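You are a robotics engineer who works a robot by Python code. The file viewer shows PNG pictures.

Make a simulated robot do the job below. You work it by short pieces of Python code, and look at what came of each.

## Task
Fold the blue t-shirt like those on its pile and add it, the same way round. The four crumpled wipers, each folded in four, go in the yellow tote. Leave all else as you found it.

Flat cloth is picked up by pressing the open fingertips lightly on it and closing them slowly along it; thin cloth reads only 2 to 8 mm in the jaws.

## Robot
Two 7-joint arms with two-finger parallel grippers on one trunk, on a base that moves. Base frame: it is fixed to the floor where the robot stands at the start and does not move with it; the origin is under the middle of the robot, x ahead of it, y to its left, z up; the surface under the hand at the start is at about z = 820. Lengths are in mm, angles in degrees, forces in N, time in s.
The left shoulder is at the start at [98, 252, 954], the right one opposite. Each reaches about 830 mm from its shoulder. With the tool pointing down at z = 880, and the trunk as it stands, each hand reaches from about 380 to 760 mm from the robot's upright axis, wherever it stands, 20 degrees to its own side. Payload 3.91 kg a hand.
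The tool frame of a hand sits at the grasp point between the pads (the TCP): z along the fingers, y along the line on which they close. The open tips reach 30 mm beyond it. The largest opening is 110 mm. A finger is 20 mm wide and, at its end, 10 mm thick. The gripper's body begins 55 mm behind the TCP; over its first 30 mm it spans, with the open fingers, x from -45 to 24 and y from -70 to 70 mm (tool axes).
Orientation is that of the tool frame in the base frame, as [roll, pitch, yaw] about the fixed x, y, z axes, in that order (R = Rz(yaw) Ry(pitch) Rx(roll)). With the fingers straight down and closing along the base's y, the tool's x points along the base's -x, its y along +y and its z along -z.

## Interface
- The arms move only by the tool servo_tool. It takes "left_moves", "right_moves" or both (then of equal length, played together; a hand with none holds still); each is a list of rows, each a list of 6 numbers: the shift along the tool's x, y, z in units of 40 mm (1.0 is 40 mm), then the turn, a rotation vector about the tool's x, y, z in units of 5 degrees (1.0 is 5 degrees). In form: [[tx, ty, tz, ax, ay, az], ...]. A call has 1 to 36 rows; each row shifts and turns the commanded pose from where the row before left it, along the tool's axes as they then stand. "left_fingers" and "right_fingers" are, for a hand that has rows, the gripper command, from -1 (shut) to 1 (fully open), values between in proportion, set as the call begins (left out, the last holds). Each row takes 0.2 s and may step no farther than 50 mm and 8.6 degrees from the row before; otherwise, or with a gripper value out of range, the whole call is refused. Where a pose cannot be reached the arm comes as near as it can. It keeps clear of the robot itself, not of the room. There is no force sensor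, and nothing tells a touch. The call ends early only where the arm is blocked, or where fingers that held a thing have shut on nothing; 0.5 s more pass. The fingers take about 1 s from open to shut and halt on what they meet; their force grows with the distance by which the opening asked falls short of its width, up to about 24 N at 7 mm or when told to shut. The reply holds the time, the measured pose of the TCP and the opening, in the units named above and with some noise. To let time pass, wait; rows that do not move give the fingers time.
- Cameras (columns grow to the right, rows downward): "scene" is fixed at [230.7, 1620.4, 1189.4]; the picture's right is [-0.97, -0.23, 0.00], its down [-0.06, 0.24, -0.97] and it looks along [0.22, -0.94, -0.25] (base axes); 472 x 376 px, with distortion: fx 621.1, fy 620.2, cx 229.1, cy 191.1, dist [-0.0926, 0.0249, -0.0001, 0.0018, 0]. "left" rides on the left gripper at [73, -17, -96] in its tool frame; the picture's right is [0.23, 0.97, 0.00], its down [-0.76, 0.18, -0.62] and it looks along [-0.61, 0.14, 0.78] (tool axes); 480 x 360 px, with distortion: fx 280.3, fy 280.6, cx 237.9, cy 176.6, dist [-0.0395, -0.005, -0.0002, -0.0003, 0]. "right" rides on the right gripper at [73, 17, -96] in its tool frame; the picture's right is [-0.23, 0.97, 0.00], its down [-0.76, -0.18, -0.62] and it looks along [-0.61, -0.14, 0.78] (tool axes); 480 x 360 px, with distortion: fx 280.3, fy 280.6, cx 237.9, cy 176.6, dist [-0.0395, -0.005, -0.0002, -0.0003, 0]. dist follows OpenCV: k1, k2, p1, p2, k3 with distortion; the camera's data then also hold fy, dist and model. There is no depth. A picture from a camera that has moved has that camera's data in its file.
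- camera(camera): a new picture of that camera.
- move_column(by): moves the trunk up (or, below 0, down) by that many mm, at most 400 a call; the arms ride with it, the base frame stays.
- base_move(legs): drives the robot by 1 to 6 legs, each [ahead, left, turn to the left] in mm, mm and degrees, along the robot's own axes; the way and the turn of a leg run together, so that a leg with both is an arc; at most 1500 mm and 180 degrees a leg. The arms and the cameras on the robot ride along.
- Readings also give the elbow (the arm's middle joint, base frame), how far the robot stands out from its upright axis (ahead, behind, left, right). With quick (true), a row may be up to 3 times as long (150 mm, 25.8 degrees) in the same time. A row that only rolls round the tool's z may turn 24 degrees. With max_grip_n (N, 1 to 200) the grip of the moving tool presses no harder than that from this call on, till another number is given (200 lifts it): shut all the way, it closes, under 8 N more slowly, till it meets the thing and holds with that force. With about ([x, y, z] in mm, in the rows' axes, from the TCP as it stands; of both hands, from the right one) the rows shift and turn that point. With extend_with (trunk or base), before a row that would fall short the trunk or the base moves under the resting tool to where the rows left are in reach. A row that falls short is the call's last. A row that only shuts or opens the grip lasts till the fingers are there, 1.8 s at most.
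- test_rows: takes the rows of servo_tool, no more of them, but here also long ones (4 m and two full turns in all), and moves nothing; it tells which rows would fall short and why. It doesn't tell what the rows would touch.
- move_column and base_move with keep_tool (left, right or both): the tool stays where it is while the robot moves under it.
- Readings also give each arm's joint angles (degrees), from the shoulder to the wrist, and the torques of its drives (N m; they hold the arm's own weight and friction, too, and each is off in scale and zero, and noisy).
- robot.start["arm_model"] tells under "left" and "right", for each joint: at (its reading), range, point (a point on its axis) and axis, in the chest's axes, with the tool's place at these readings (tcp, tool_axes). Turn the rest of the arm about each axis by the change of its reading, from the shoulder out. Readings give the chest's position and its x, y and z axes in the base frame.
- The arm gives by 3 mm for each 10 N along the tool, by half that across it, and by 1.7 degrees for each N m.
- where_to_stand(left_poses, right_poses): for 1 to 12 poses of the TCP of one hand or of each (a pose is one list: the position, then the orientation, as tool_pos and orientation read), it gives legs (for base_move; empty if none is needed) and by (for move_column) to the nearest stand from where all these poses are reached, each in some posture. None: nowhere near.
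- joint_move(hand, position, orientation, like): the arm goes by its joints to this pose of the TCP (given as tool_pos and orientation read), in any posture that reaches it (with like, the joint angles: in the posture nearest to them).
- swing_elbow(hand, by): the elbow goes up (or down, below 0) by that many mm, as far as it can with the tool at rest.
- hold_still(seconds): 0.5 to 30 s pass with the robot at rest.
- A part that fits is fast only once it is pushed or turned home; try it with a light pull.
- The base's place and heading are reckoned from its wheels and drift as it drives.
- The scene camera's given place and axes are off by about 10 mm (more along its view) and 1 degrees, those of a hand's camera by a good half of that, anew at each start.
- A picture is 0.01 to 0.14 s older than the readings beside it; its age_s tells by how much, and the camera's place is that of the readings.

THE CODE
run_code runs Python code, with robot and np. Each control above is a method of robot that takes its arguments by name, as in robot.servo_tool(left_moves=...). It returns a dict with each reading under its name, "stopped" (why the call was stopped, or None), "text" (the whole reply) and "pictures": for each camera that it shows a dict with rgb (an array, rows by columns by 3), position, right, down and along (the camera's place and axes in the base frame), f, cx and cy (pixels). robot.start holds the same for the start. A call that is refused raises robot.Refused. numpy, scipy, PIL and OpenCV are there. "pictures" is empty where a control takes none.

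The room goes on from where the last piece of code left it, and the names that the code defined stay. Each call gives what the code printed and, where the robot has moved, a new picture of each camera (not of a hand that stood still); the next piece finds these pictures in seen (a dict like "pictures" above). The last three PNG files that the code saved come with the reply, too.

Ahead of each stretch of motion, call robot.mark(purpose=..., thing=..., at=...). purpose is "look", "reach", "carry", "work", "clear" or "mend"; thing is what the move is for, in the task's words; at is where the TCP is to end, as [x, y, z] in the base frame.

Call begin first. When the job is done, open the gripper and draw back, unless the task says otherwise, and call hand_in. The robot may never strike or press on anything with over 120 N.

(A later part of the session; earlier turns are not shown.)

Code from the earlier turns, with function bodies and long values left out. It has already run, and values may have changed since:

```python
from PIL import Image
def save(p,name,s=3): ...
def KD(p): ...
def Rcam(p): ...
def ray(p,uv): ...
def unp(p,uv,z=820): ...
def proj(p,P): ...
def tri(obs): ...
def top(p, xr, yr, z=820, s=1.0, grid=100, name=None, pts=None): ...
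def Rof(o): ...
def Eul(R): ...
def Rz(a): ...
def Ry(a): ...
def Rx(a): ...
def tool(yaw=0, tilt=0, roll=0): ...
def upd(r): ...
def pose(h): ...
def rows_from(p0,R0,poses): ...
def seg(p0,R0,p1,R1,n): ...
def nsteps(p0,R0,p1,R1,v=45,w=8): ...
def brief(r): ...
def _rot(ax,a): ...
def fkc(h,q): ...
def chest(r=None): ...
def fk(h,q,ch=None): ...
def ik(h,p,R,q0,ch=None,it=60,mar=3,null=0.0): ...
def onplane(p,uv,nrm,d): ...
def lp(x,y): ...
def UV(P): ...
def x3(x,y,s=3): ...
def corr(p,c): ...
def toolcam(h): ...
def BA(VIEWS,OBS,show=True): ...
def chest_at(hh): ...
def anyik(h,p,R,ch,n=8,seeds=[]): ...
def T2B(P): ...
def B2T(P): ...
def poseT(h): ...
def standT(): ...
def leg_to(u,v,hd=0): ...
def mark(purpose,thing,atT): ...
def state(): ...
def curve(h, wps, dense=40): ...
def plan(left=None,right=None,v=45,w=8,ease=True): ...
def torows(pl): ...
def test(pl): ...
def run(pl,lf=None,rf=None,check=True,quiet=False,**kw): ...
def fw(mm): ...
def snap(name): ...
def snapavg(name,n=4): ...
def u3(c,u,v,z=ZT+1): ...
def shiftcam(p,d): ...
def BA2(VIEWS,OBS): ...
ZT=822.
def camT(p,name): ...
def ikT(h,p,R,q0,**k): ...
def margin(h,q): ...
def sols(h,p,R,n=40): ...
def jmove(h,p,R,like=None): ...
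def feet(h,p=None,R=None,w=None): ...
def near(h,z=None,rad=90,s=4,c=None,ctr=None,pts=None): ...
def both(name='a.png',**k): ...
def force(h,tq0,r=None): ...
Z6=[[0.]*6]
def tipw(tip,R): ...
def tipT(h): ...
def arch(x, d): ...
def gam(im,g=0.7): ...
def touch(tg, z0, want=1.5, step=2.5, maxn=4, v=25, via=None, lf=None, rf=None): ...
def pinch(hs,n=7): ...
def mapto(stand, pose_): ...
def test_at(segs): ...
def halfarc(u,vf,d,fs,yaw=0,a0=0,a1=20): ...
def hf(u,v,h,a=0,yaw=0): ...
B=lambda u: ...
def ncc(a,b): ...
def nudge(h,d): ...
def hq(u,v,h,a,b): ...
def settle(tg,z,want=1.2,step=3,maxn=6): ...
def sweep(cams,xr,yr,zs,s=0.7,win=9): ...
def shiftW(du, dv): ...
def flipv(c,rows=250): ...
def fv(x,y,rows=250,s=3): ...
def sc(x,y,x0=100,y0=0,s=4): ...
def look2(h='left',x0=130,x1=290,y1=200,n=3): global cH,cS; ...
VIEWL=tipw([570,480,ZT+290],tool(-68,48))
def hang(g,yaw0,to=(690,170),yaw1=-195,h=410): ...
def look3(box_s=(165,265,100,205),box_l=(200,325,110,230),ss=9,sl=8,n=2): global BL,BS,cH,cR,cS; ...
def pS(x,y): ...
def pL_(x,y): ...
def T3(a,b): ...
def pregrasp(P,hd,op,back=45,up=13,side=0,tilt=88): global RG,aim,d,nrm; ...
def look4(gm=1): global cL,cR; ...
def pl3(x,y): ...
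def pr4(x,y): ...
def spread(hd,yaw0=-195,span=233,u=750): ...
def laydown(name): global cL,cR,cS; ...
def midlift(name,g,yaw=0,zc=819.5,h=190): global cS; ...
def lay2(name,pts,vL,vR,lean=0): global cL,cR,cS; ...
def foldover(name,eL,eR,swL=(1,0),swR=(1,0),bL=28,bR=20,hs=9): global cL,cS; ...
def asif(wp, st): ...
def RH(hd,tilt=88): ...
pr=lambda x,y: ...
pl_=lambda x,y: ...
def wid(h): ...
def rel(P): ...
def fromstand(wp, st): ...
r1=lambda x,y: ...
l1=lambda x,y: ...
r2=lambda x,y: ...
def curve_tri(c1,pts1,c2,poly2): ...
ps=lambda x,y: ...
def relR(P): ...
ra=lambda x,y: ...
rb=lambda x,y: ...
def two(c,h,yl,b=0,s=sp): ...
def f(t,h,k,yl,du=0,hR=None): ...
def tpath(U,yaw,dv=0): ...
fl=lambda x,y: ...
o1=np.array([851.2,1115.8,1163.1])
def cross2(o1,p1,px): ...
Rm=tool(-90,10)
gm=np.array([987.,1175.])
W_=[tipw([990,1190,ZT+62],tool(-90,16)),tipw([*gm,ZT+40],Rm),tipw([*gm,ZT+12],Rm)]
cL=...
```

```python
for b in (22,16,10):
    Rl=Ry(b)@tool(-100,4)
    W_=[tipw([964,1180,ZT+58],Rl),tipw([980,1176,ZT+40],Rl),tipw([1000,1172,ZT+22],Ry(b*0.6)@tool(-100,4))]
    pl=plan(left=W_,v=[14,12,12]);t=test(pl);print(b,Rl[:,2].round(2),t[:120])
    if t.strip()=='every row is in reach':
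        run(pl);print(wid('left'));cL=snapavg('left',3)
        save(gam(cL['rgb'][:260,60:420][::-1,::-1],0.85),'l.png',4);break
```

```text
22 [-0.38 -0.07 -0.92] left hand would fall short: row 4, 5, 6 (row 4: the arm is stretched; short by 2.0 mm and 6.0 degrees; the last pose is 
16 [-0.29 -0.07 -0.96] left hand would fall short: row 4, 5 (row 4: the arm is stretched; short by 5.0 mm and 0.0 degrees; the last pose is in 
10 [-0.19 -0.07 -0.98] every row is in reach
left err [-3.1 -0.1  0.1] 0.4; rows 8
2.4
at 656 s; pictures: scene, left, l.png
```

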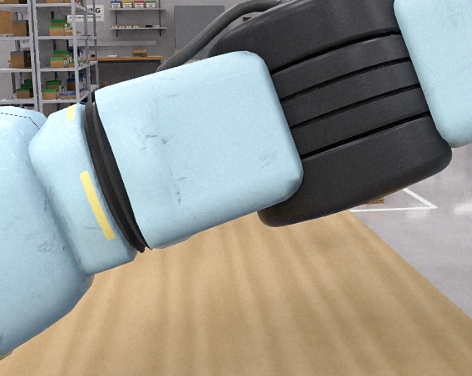

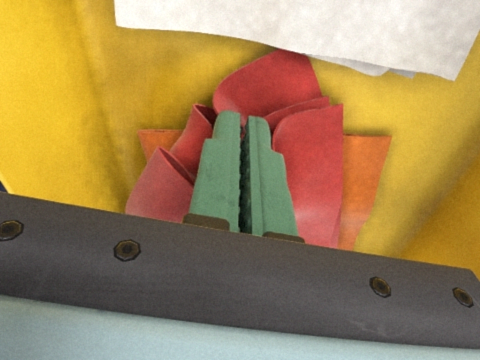

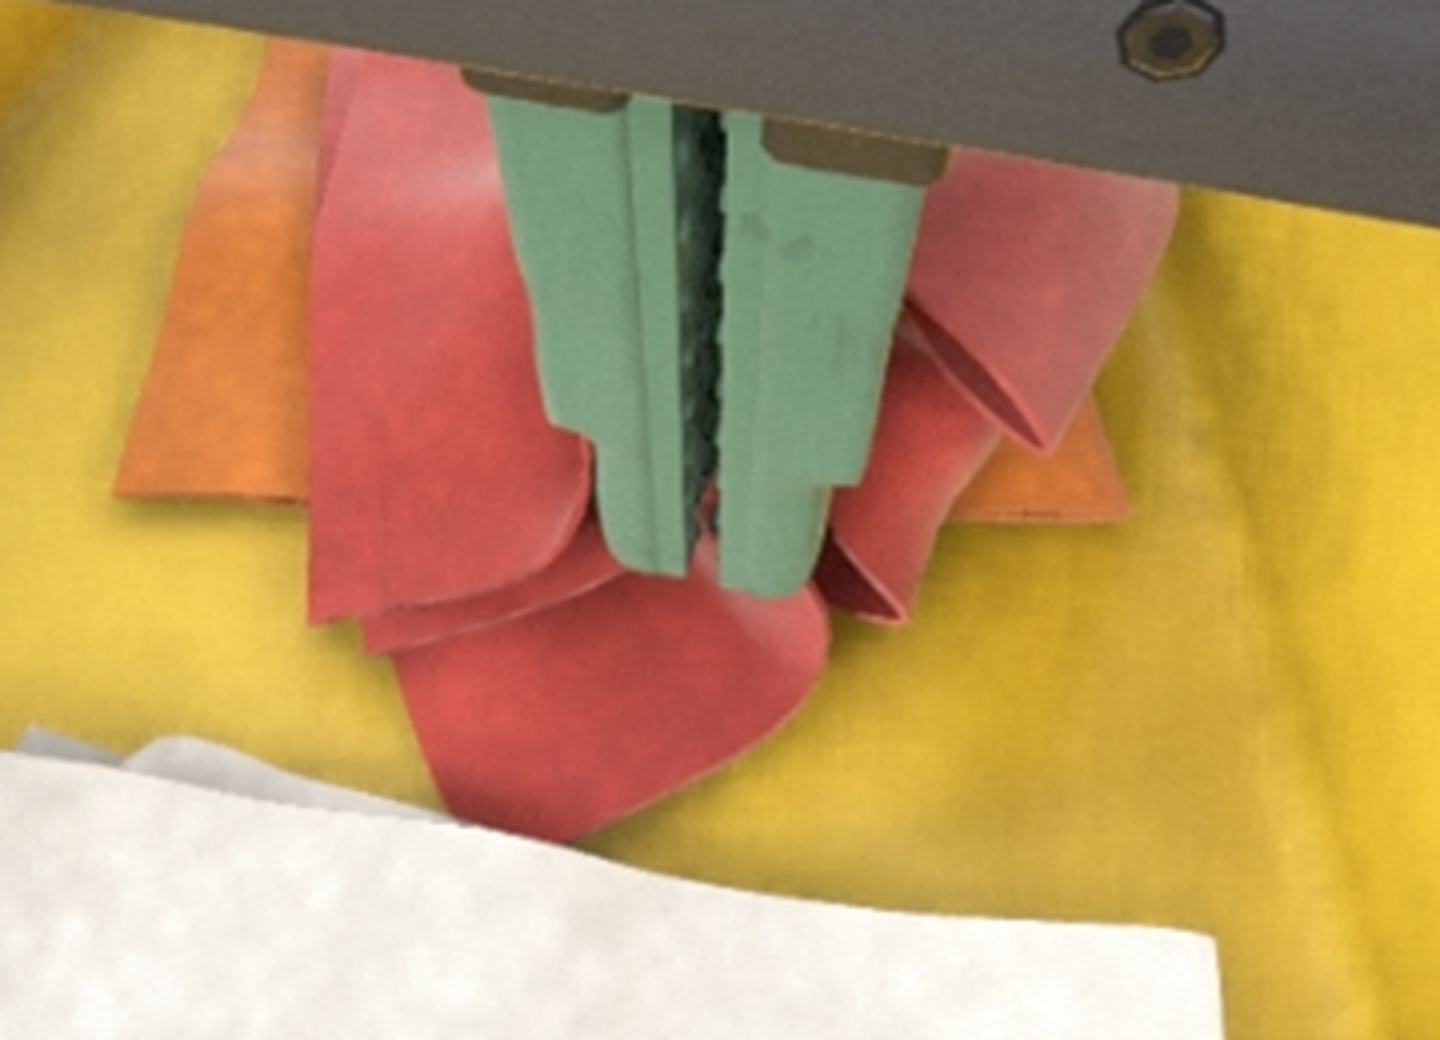

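```python
Rs=tool(-95,4)
z=settle({'left':(np.array([998.,1176.]),Rs)},{'left':828},want=0.8,step=2,maxn=4)
for o in (22,42,62):
    upd(robot.servo_tool(left_moves=Z6,left_fingers=fw(o)))
c0=snapavg('left',2)
run(plan(left=[tipw([998,1182,ZT+50],Rs),tipw([995,1235,ZT+105],tool(-92,24))],v=[20,30]))
cL=snapavg('left',4)
save(gam(cL['rgb'][::-1,::-1][100:360,90:400],0.85),'l.png',4);save(gam(c0['rgb'][:260,40:440][::-1,::-1],0.85),'r.png',3)
```

```text
give {'left': 2.6} tip z {'left': 830.6}
left err [ 0.3 -0.7 -1.9] 0.2; rows 7
at 666 s; pictures: scene, left, l.png, r.png
```

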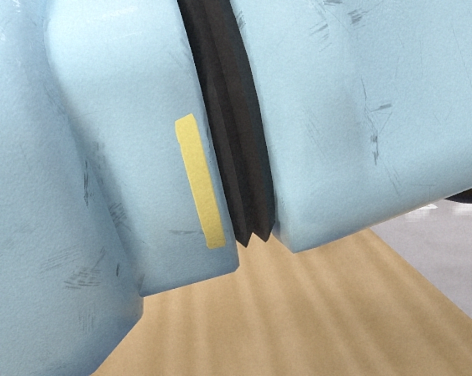

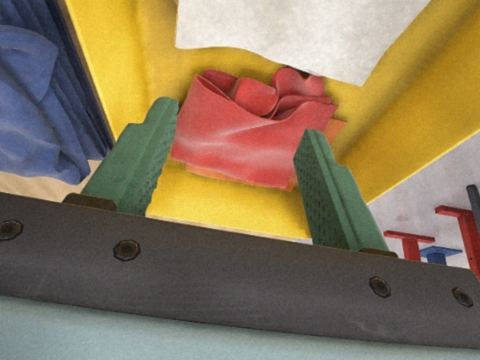

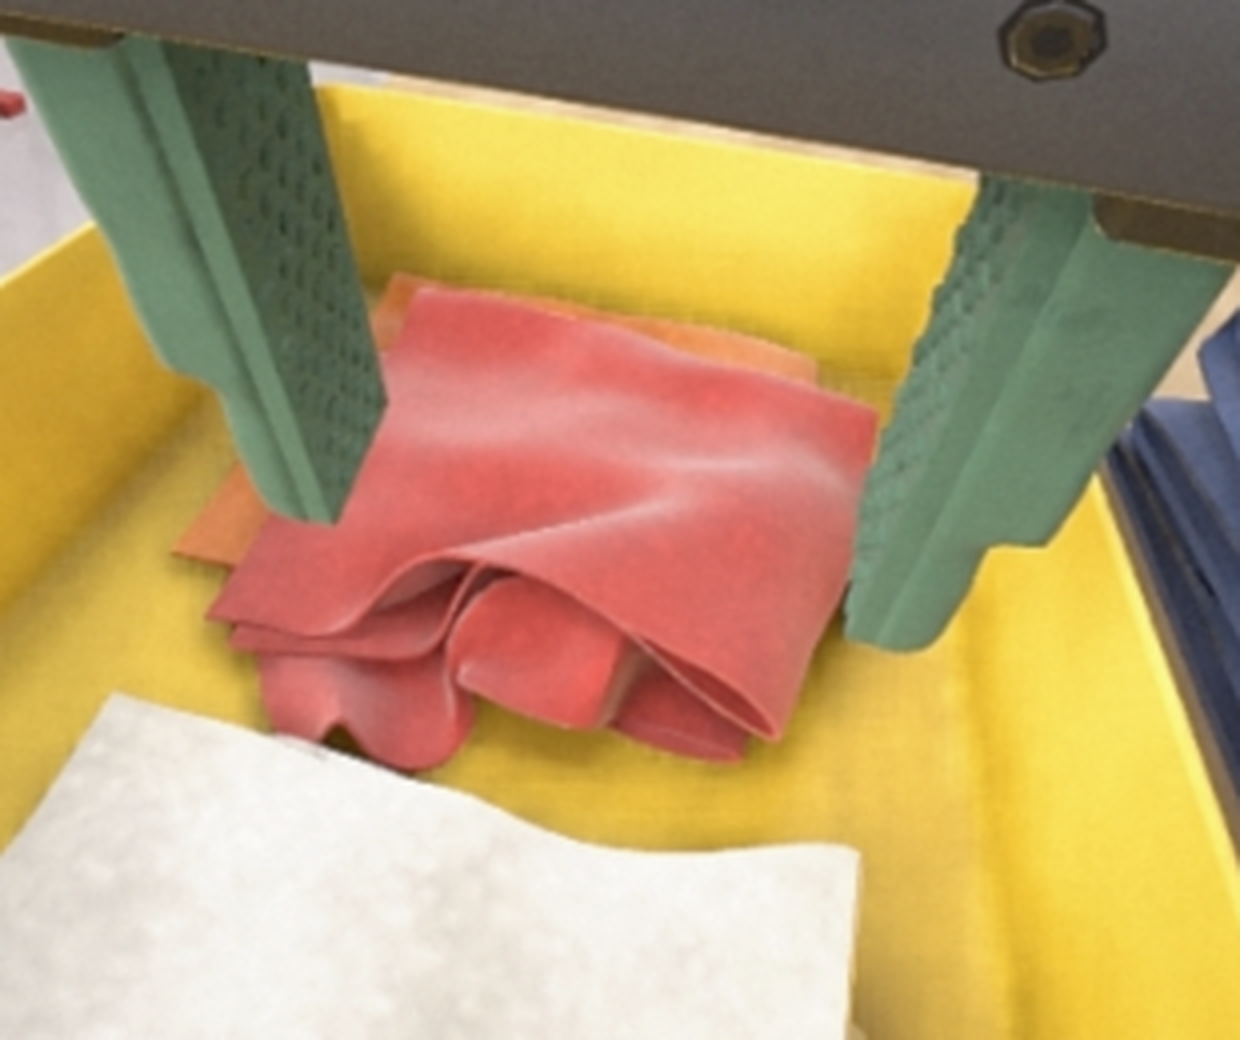

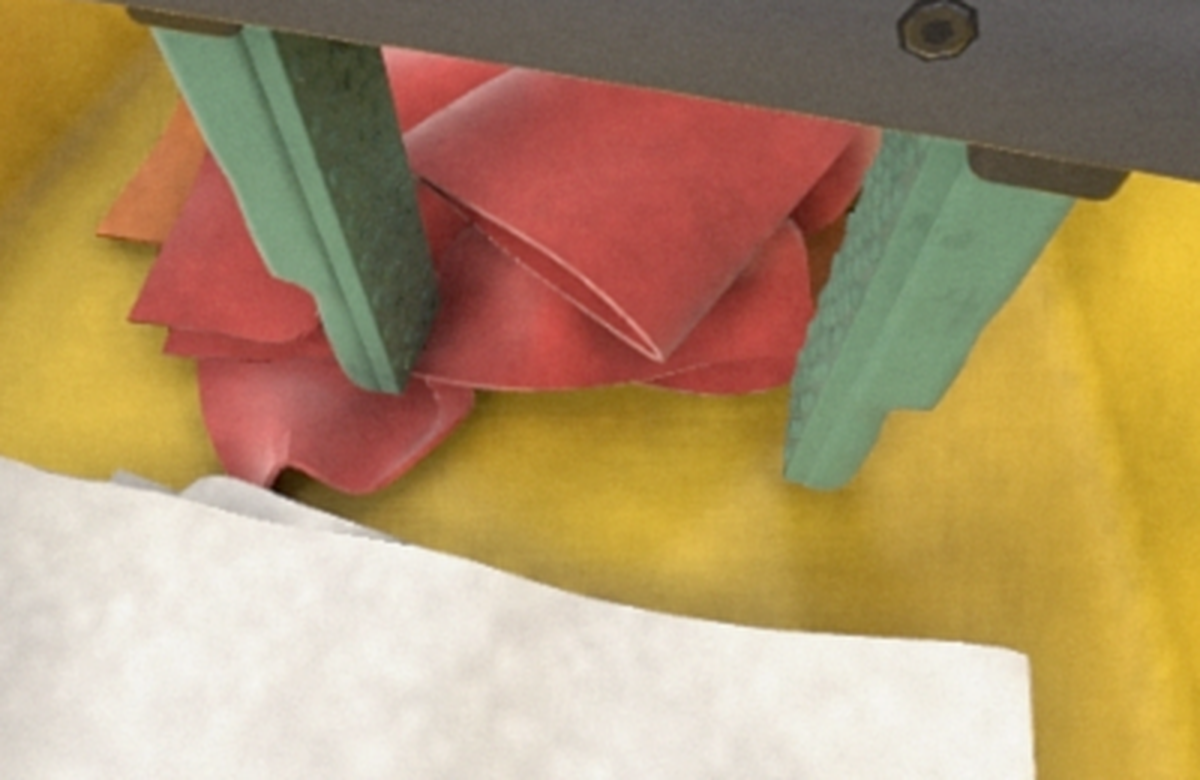

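```python
f0=lambda x,y:(439-(x/3-.5),259-(y/3-.5))
for nm,a,b in [('top far',(208,615),(130,320)),('2nd far',(230,645),(163,354)),('orange far',(172,552),(97,236)),('3rd lobe',(420,770),(360,492))]:
    P,e_=tri([(cL,fl(*a)),(c0,f0(*b))]);print(nm,P.round(0),e_)
for nm,a,z_ in [('top near',(775,740),838),('bottom near',(742,762),830),('valley',(330,632),832),('arch',(470,555),865),('fold near',(878,410),845),('fold far',(415,290),845),('orange fold near',(812,358),835)]:
    print(nm,unp(cL,fl(*a),z_).round(0))
Image.fromarray(gam(top(cL,(890,1130),(990,1260),z=ZT+12,s=3.5,grid=20),0.85)).save('a.png')
```

```text
top far [1080. 1181.  838.] [array([-0.5, -1.1]), array([1.3, 1.8])]
2nd far [1073. 1185.  835.] [array([-0.6, -1. ]), array([1.3, 1.5])]
orange far [1099. 1161.  834.] [array([-0.4, -1.3]), array([1.1, 2. ])]
3rd lobe [1027. 1207.  841.] [array([2.9, 2.6]), array([-5.8, -3.9])]
top near [ 959. 1181.  838.]
bottom near [ 964. 1181.  830.]
valley [1057. 1171.  832.]
arch [1025. 1176.  865.]
fold near [ 935. 1053.  845.]
fold far [1085. 1029.  845.]
orange fold near [ 953. 1008.  835.]
at 666 s; pictures: a.png
```

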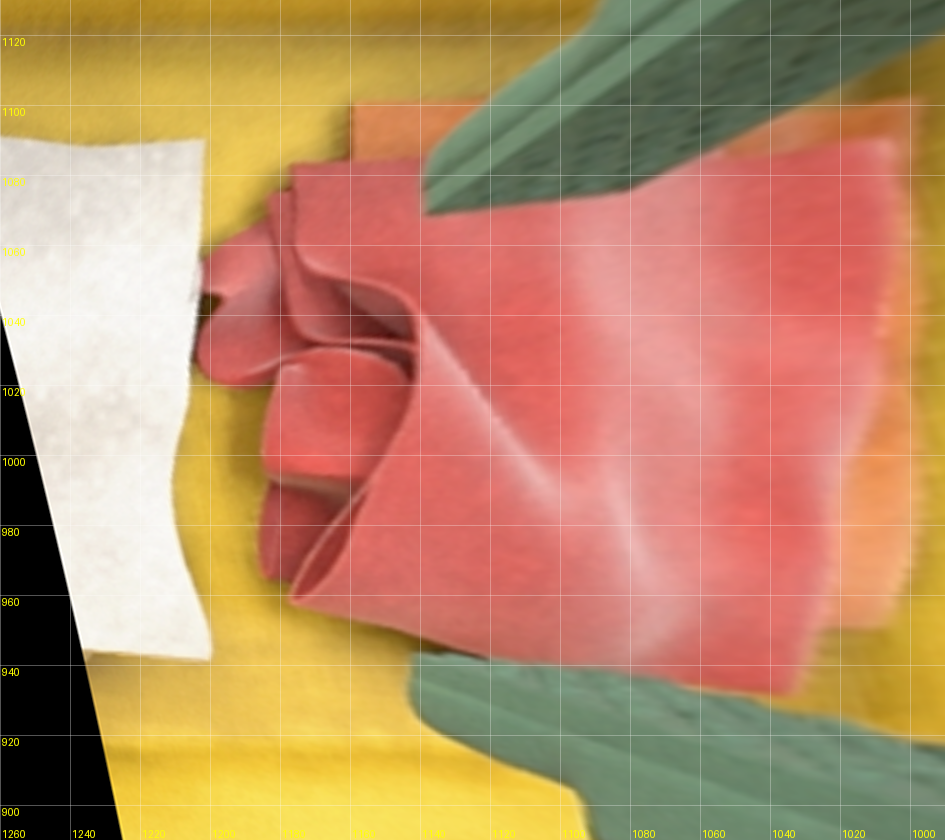

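```python
Rs=tool(-90,3);gm=np.array([1017.,1168.])
mark('mend','red wiper',[*gm,862])
if run(plan(left=[tipw([1010,1185,ZT+70],tool(-90,10)),tipw([*gm,ZT+30],Rs)],v=[28,18]),lf=fw(79)):
    z=settle({'left':(gm,Rs)},{'left':830},want=1.0,step=2,maxn=4)
    ca=snapavg('left',2)
    for o in (94,109):
        upd(robot.servo_tool(left_moves=nudge('left',[-6,0,0]),left_fingers=fw(o)))
    cb=snapavg('left',2)
    save(gam(np.vstack([ca['rgb'][:220,30:450][::-1,::-1],cb['rgb'][:220,30:450][::-1,::-1]]),0.85),'l.png',3)
```

```text
left err [-0.6  0.4  0.1] 0.2; rows 6
give {'left': 1.6} tip z {'left': 831.6}
at 670 s; pictures: scene, left, l.png
```

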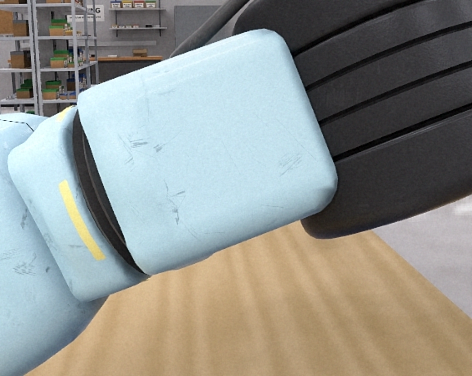

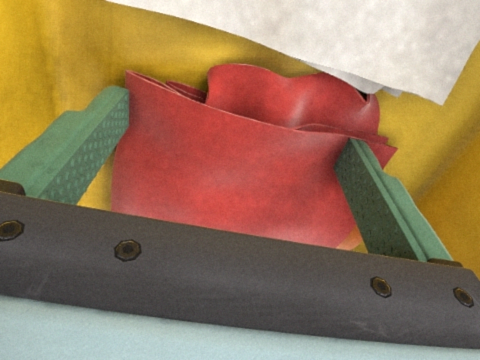

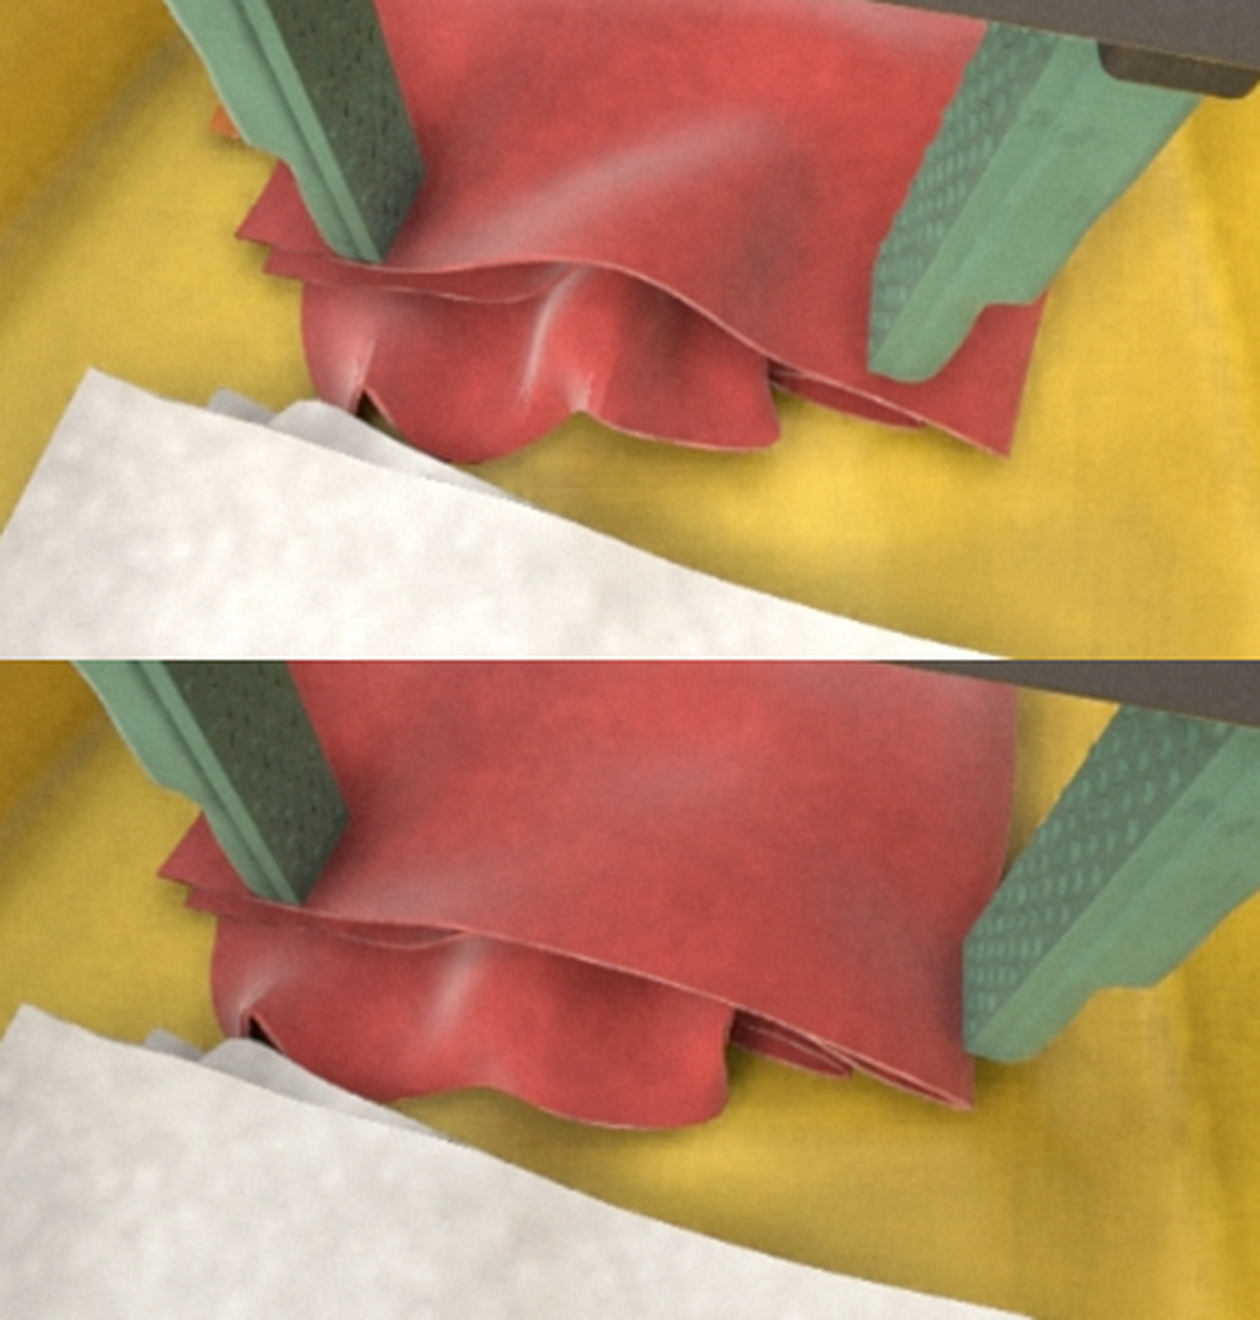

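```python
mark('clear','red wiper',[1000,1235,990])
run(plan(left=[tipw([1005,1172,ZT+55],Rs),tipw([1005,1215,ZT+135],tool(-90,14))],v=[18,32]))
cL=snapavg('left',5)
save(gam(cL['rgb'][::-1,::-1][100:360,90:400],0.85),'l.png',4)
Image.fromarray(gam(top(cL,(890,1130),(990,1260),z=ZT+12,s=3.5,grid=20),0.85)).save('a.png')
```

```text
left err [-1.3  0.2 -0.7] 0.4; rows 7
at 672 s; pictures: scene, left, l.png, a.png
```

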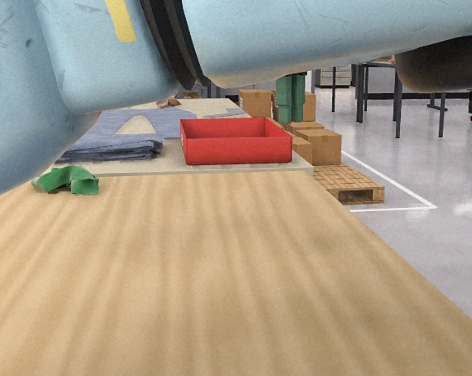

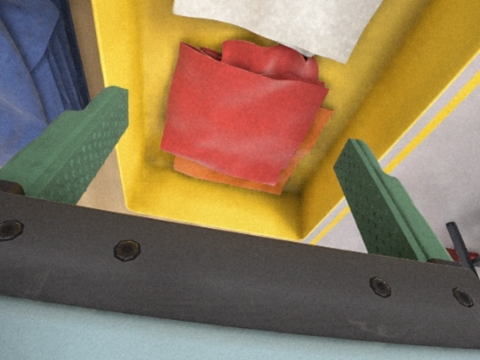

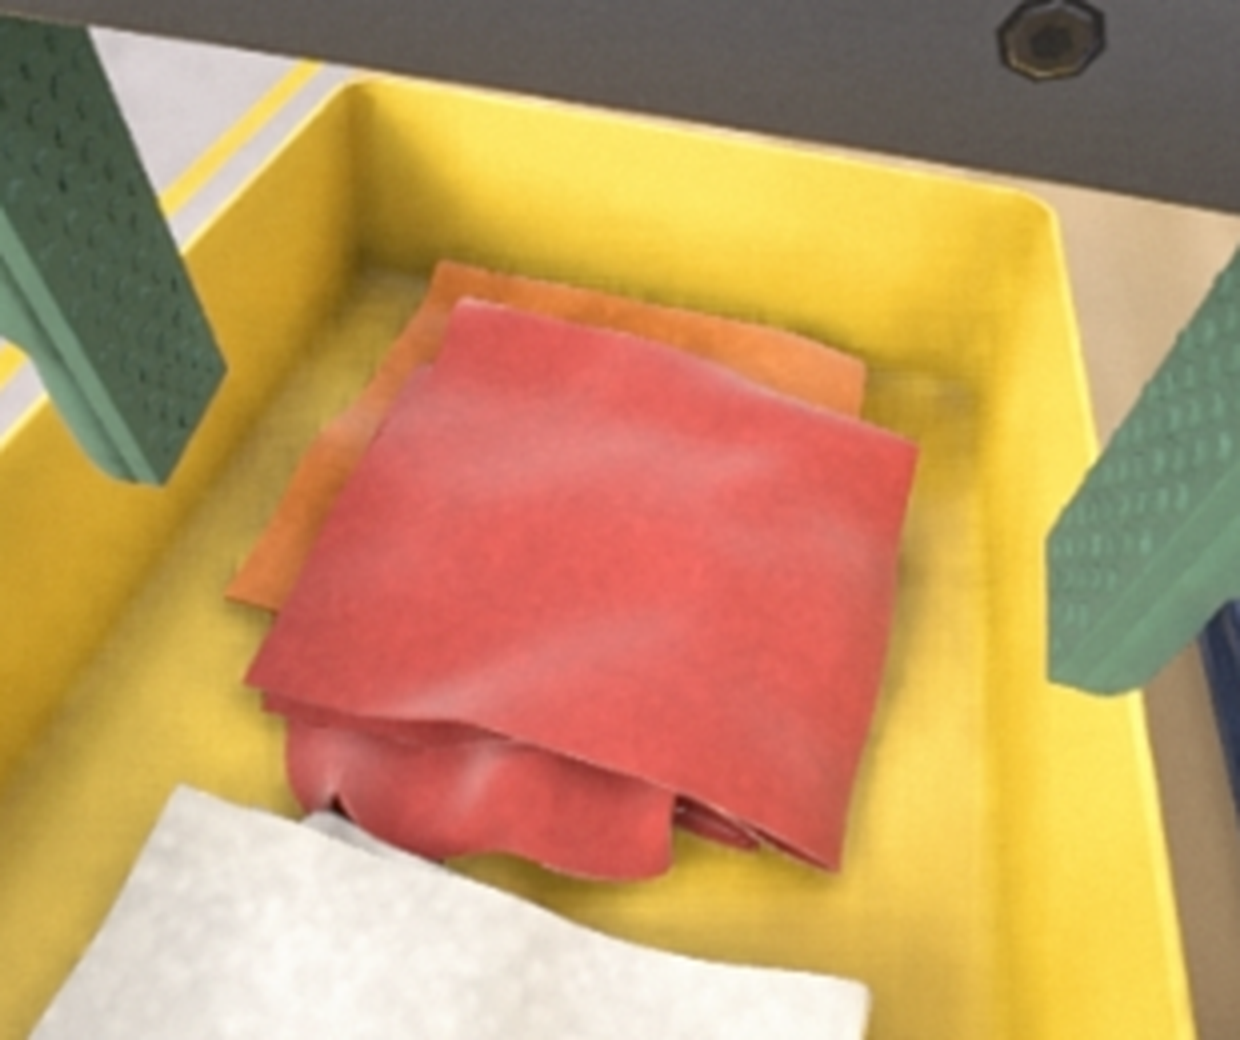

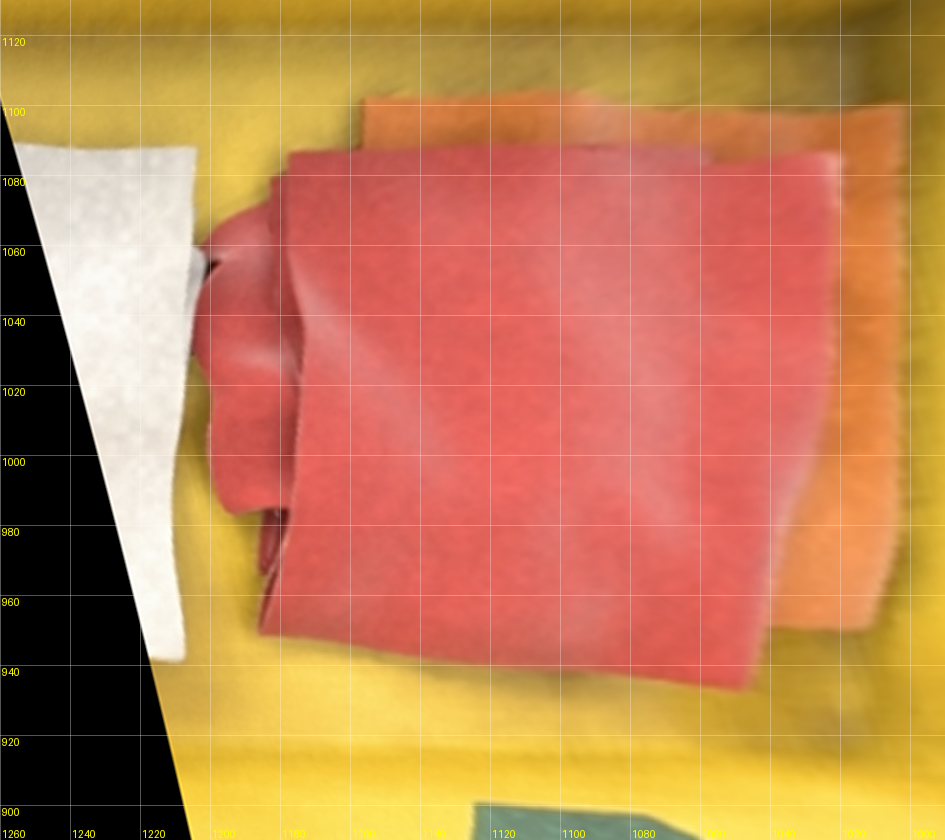

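```python
st=(318,235,0)
VL=(VIEWL[0]+[st[0]-182,st[1]-247,0],VIEWL[1])
wl=asif(VL,st);wr=asif(tipw([830,-40,ZT+245],tool(-8,22)),st)
pR,RR=poseT('right')
pl=plan(left=[tipw([915,1130,ZT+245],tool(-91,28)),wl],right=seg(pR,RR,*wr,2),v=48,w=8.4)
mark('reach','green wiper',[820,-40,1095])
if run(pl,lf=fw(50),rf=1):
    upd(robot.base_move(legs=[leg_to(308,222,0)]));state()
    cR=snapavg('right',5);cS=snapavg('scene',5);cL=snapavg('left',3)
    Image.fromarray(gam(top(cR,(880,1180),(-260,40),z=ZT+10,s=3.2,grid=50),0.85)).save('a.png')
    save(cS['rgb'][150:210,20:115],'s.png',10)
```

```text
left err [-0.2 -0.1 -1.3] 0.4; right err [ 0.2  0.1 -0.4] 0.3; rows 10
t 680.8 stopped None stand [302.8 207.1  -0.5] chest z 1250.7
  left [ 684.   454.8 1130.7] zdir [ 0.27 -0.69 -0.67] ydir [0.93 0.36 0.  ] w 50.4 q [100, 83, -87, 128, -66, 49, 148] elb [ 397.  786. 1247.]
  right [ 799.4  -73.2 1093.8] zdir [ 0.37 -0.06 -0.93] ydir [ 0.16  0.99 -0.  ] w 109.5 q [115, 54, -104, 111, -103, 76, -112] elb [ 530. -296. 1294.]
at 681 s; pictures: scene, right, left, a.png, s.png
```

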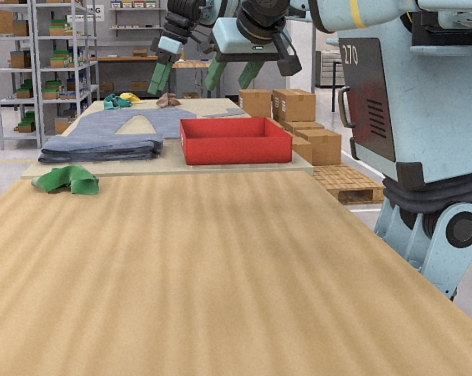

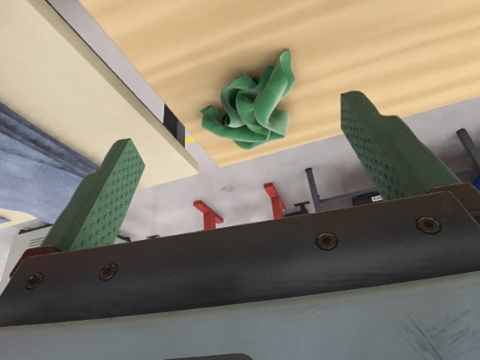

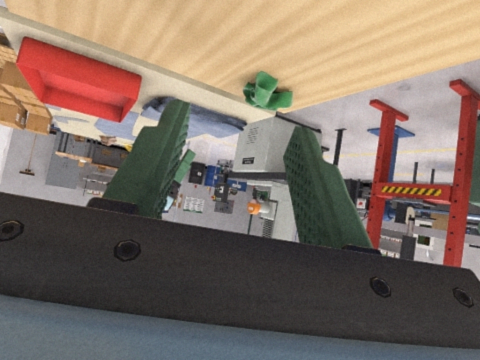

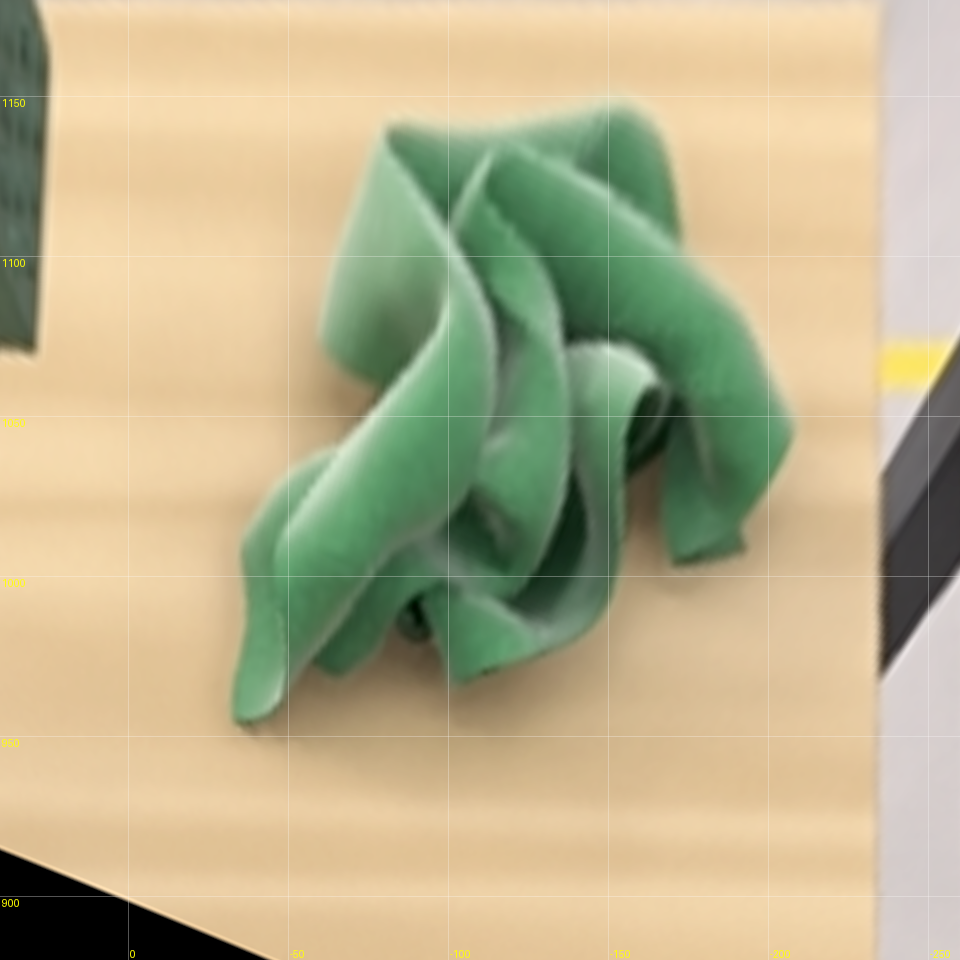

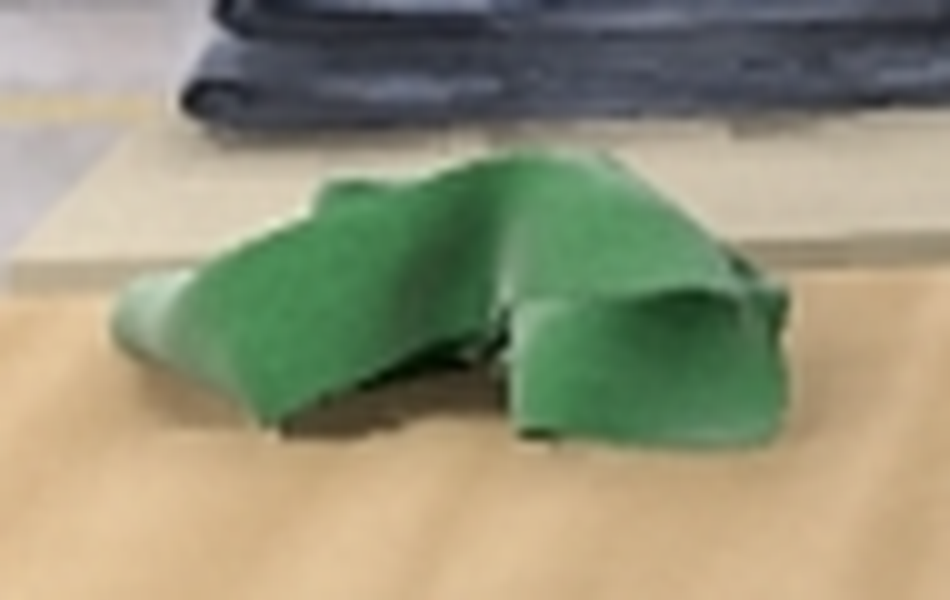

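```python
cR=snapavg('right',8);cL=snapavg('left',6)
save(gam(cR['rgb'][::-1,::-1][200:322,175:290],0.8),'r.png',10)
save(gam(cL['rgb'][::-1,::-1][238:298,178:246],0.85),'l.png',14)
```

```text
at 681 s; pictures: r.png, l.png
```

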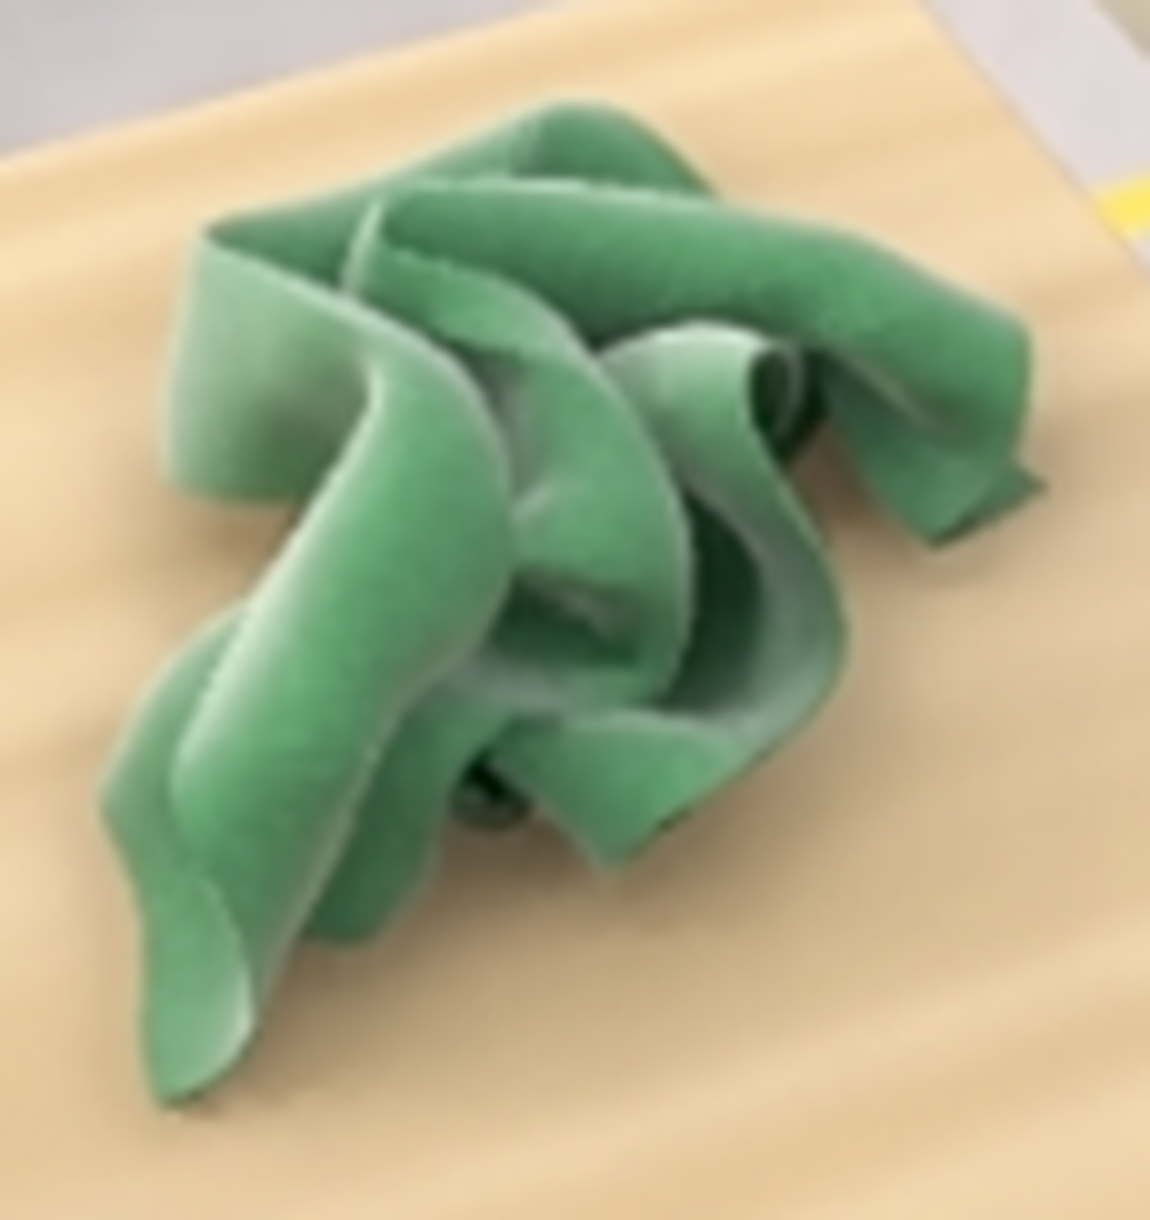

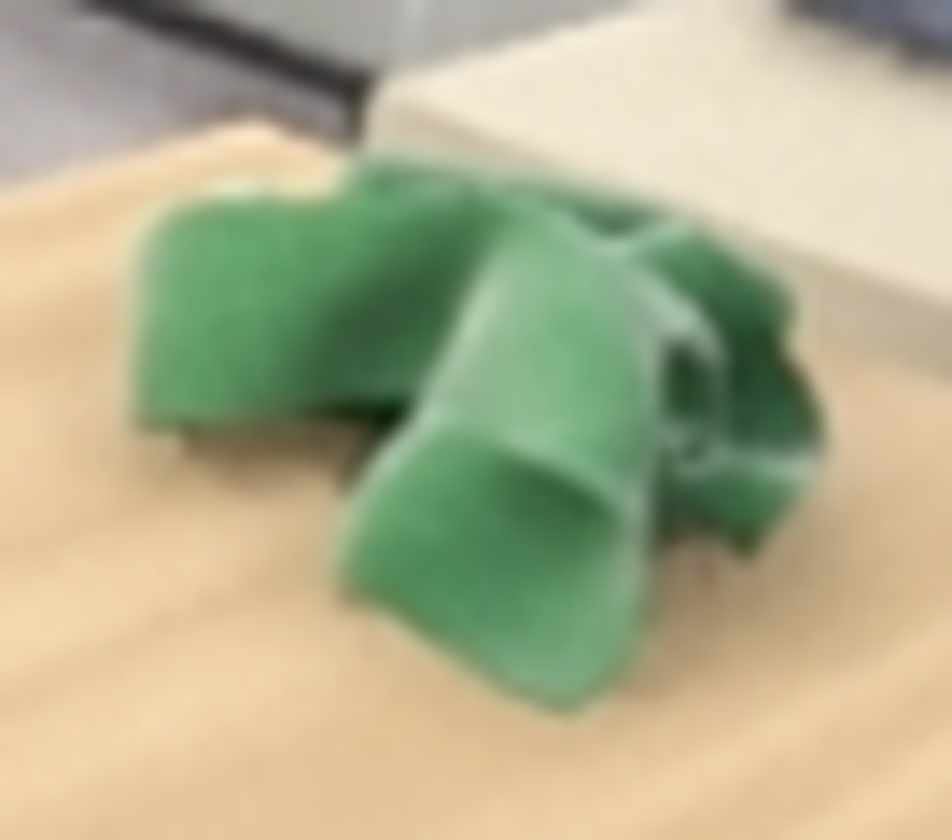

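```python
cRa=cR
mark('reach','green wiper',[975,-120,860])
pl=plan(right=[tipw([890,-95,ZT+195],Ry(-18)@tool(-50)),tipw([968,-135,ZT+110],Ry(-12)@tool(-95))],v=[45,35],w=8.4)
if run(pl,rf=fw(70)):
    state();cR=snapavg('right',6)
    save(gam(cR['rgb'][:250,90:450],0.8),'r.png',4)
```

```text
right err [-0.7  1.1 -0.1] 0.1; rows 12
t 683.7 stopped None stand [302.7 207.5  -0.5] chest z 1250.5
  left [ 683.5  456.  1131.2] zdir [ 0.27 -0.69 -0.67] ydir [0.93 0.36 0.  ] w 50.4 q [100, 83, -87, 128, -66, 49, 148] elb [ 397.  786. 1247.]
  right [ 961.  -133.9  961.2] zdir [ 0.21  0.   -0.98] ydir [ 0.97 -0.09  0.21] w 69.6 q [93, 28, -96, 41, -90, 67, -71] elb [ 621. -173. 1204.]
at 684 s; pictures: scene, right, r.png
```

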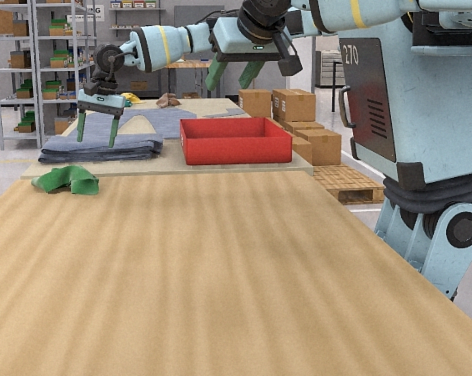

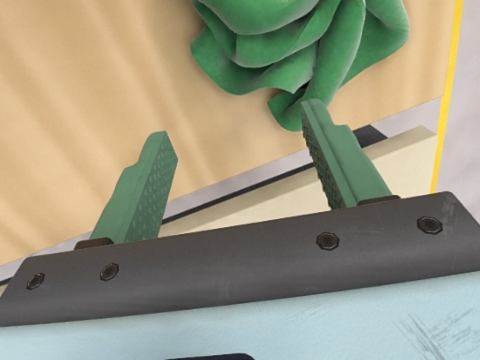

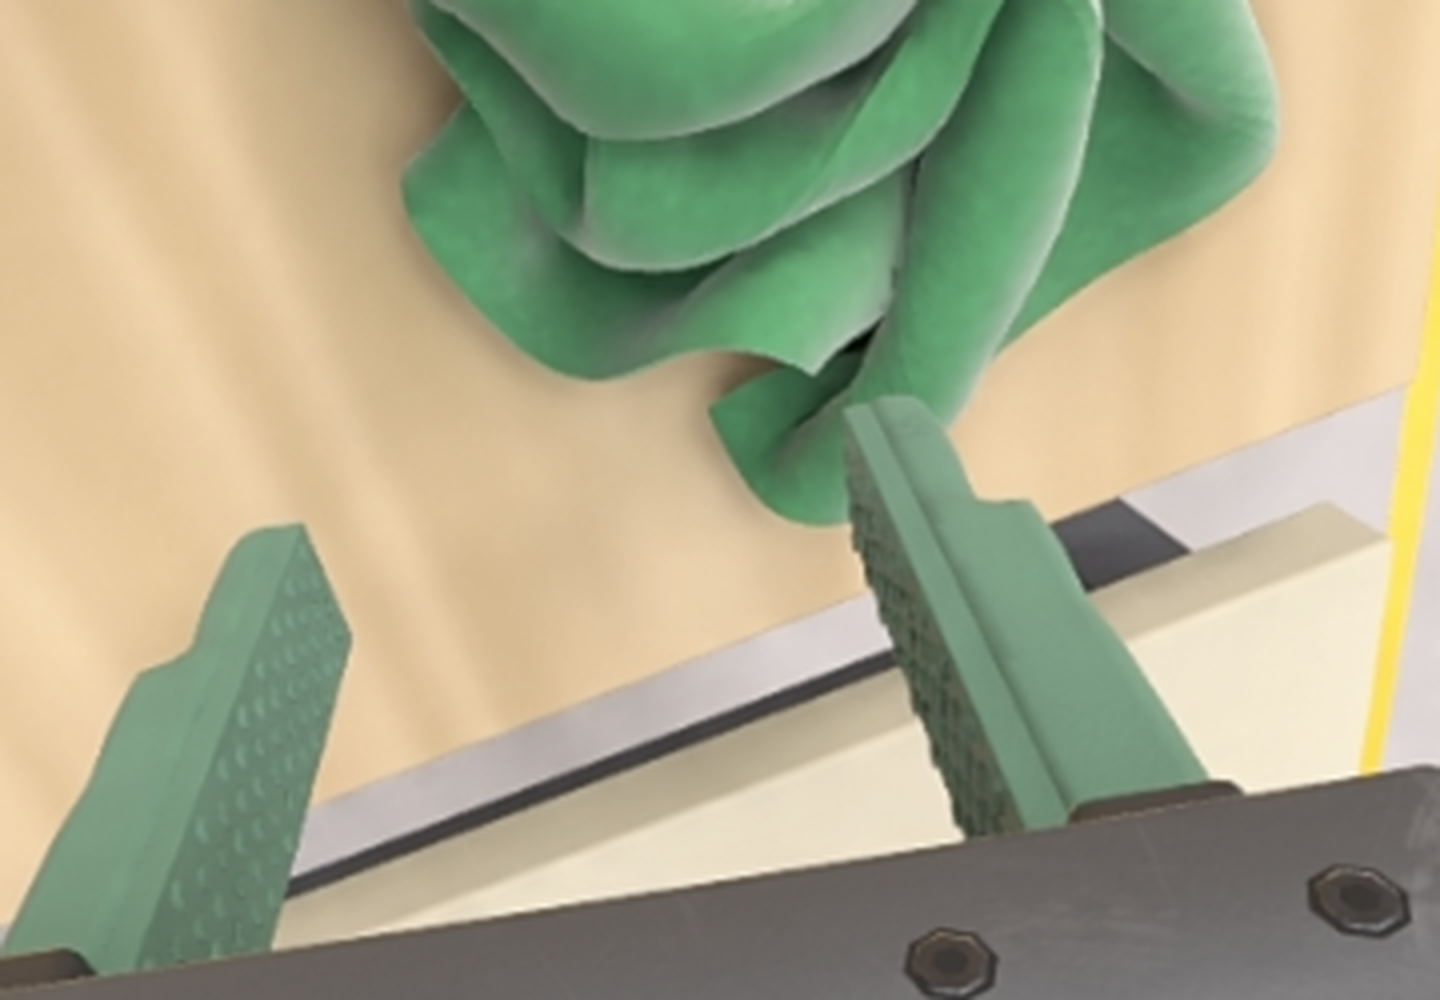

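```python
cRb=cR
mark('reach','green wiper',[992,-50,880])
pl=plan(right=[tipw([965,-75,ZT+115],Ry(-8)@tool(-145))],v=35,w=8.4)
if run(pl,rf=fw(60)):
    state();cR=snapavg('right',6)
    save(gam(cR['rgb'][:230,60:440],0.8),'r.png',4)
```

```text
right err [-0.4 -0.2  0.3] 0.1; rows 7
t 685.6 stopped None stand [302.7 207.5  -0.5] chest z 1250.5
  left [ 683.6  456.  1131. ] zdir [ 0.27 -0.69 -0.67] ydir [0.93 0.36 0.  ] w 50.4 q [100, 83, -87, 128, -66, 49, 148] elb [ 397.  786. 1247.]
  right [960.4 -75.2 967. ] zdir [ 0.14 -0.   -0.99] ydir [ 0.57 -0.82  0.08] w 59.7 q [94, 20, -96, 38, -90, 72, -18] elb [ 635. -133. 1206.]
at 686 s; pictures: scene, right, r.png
```

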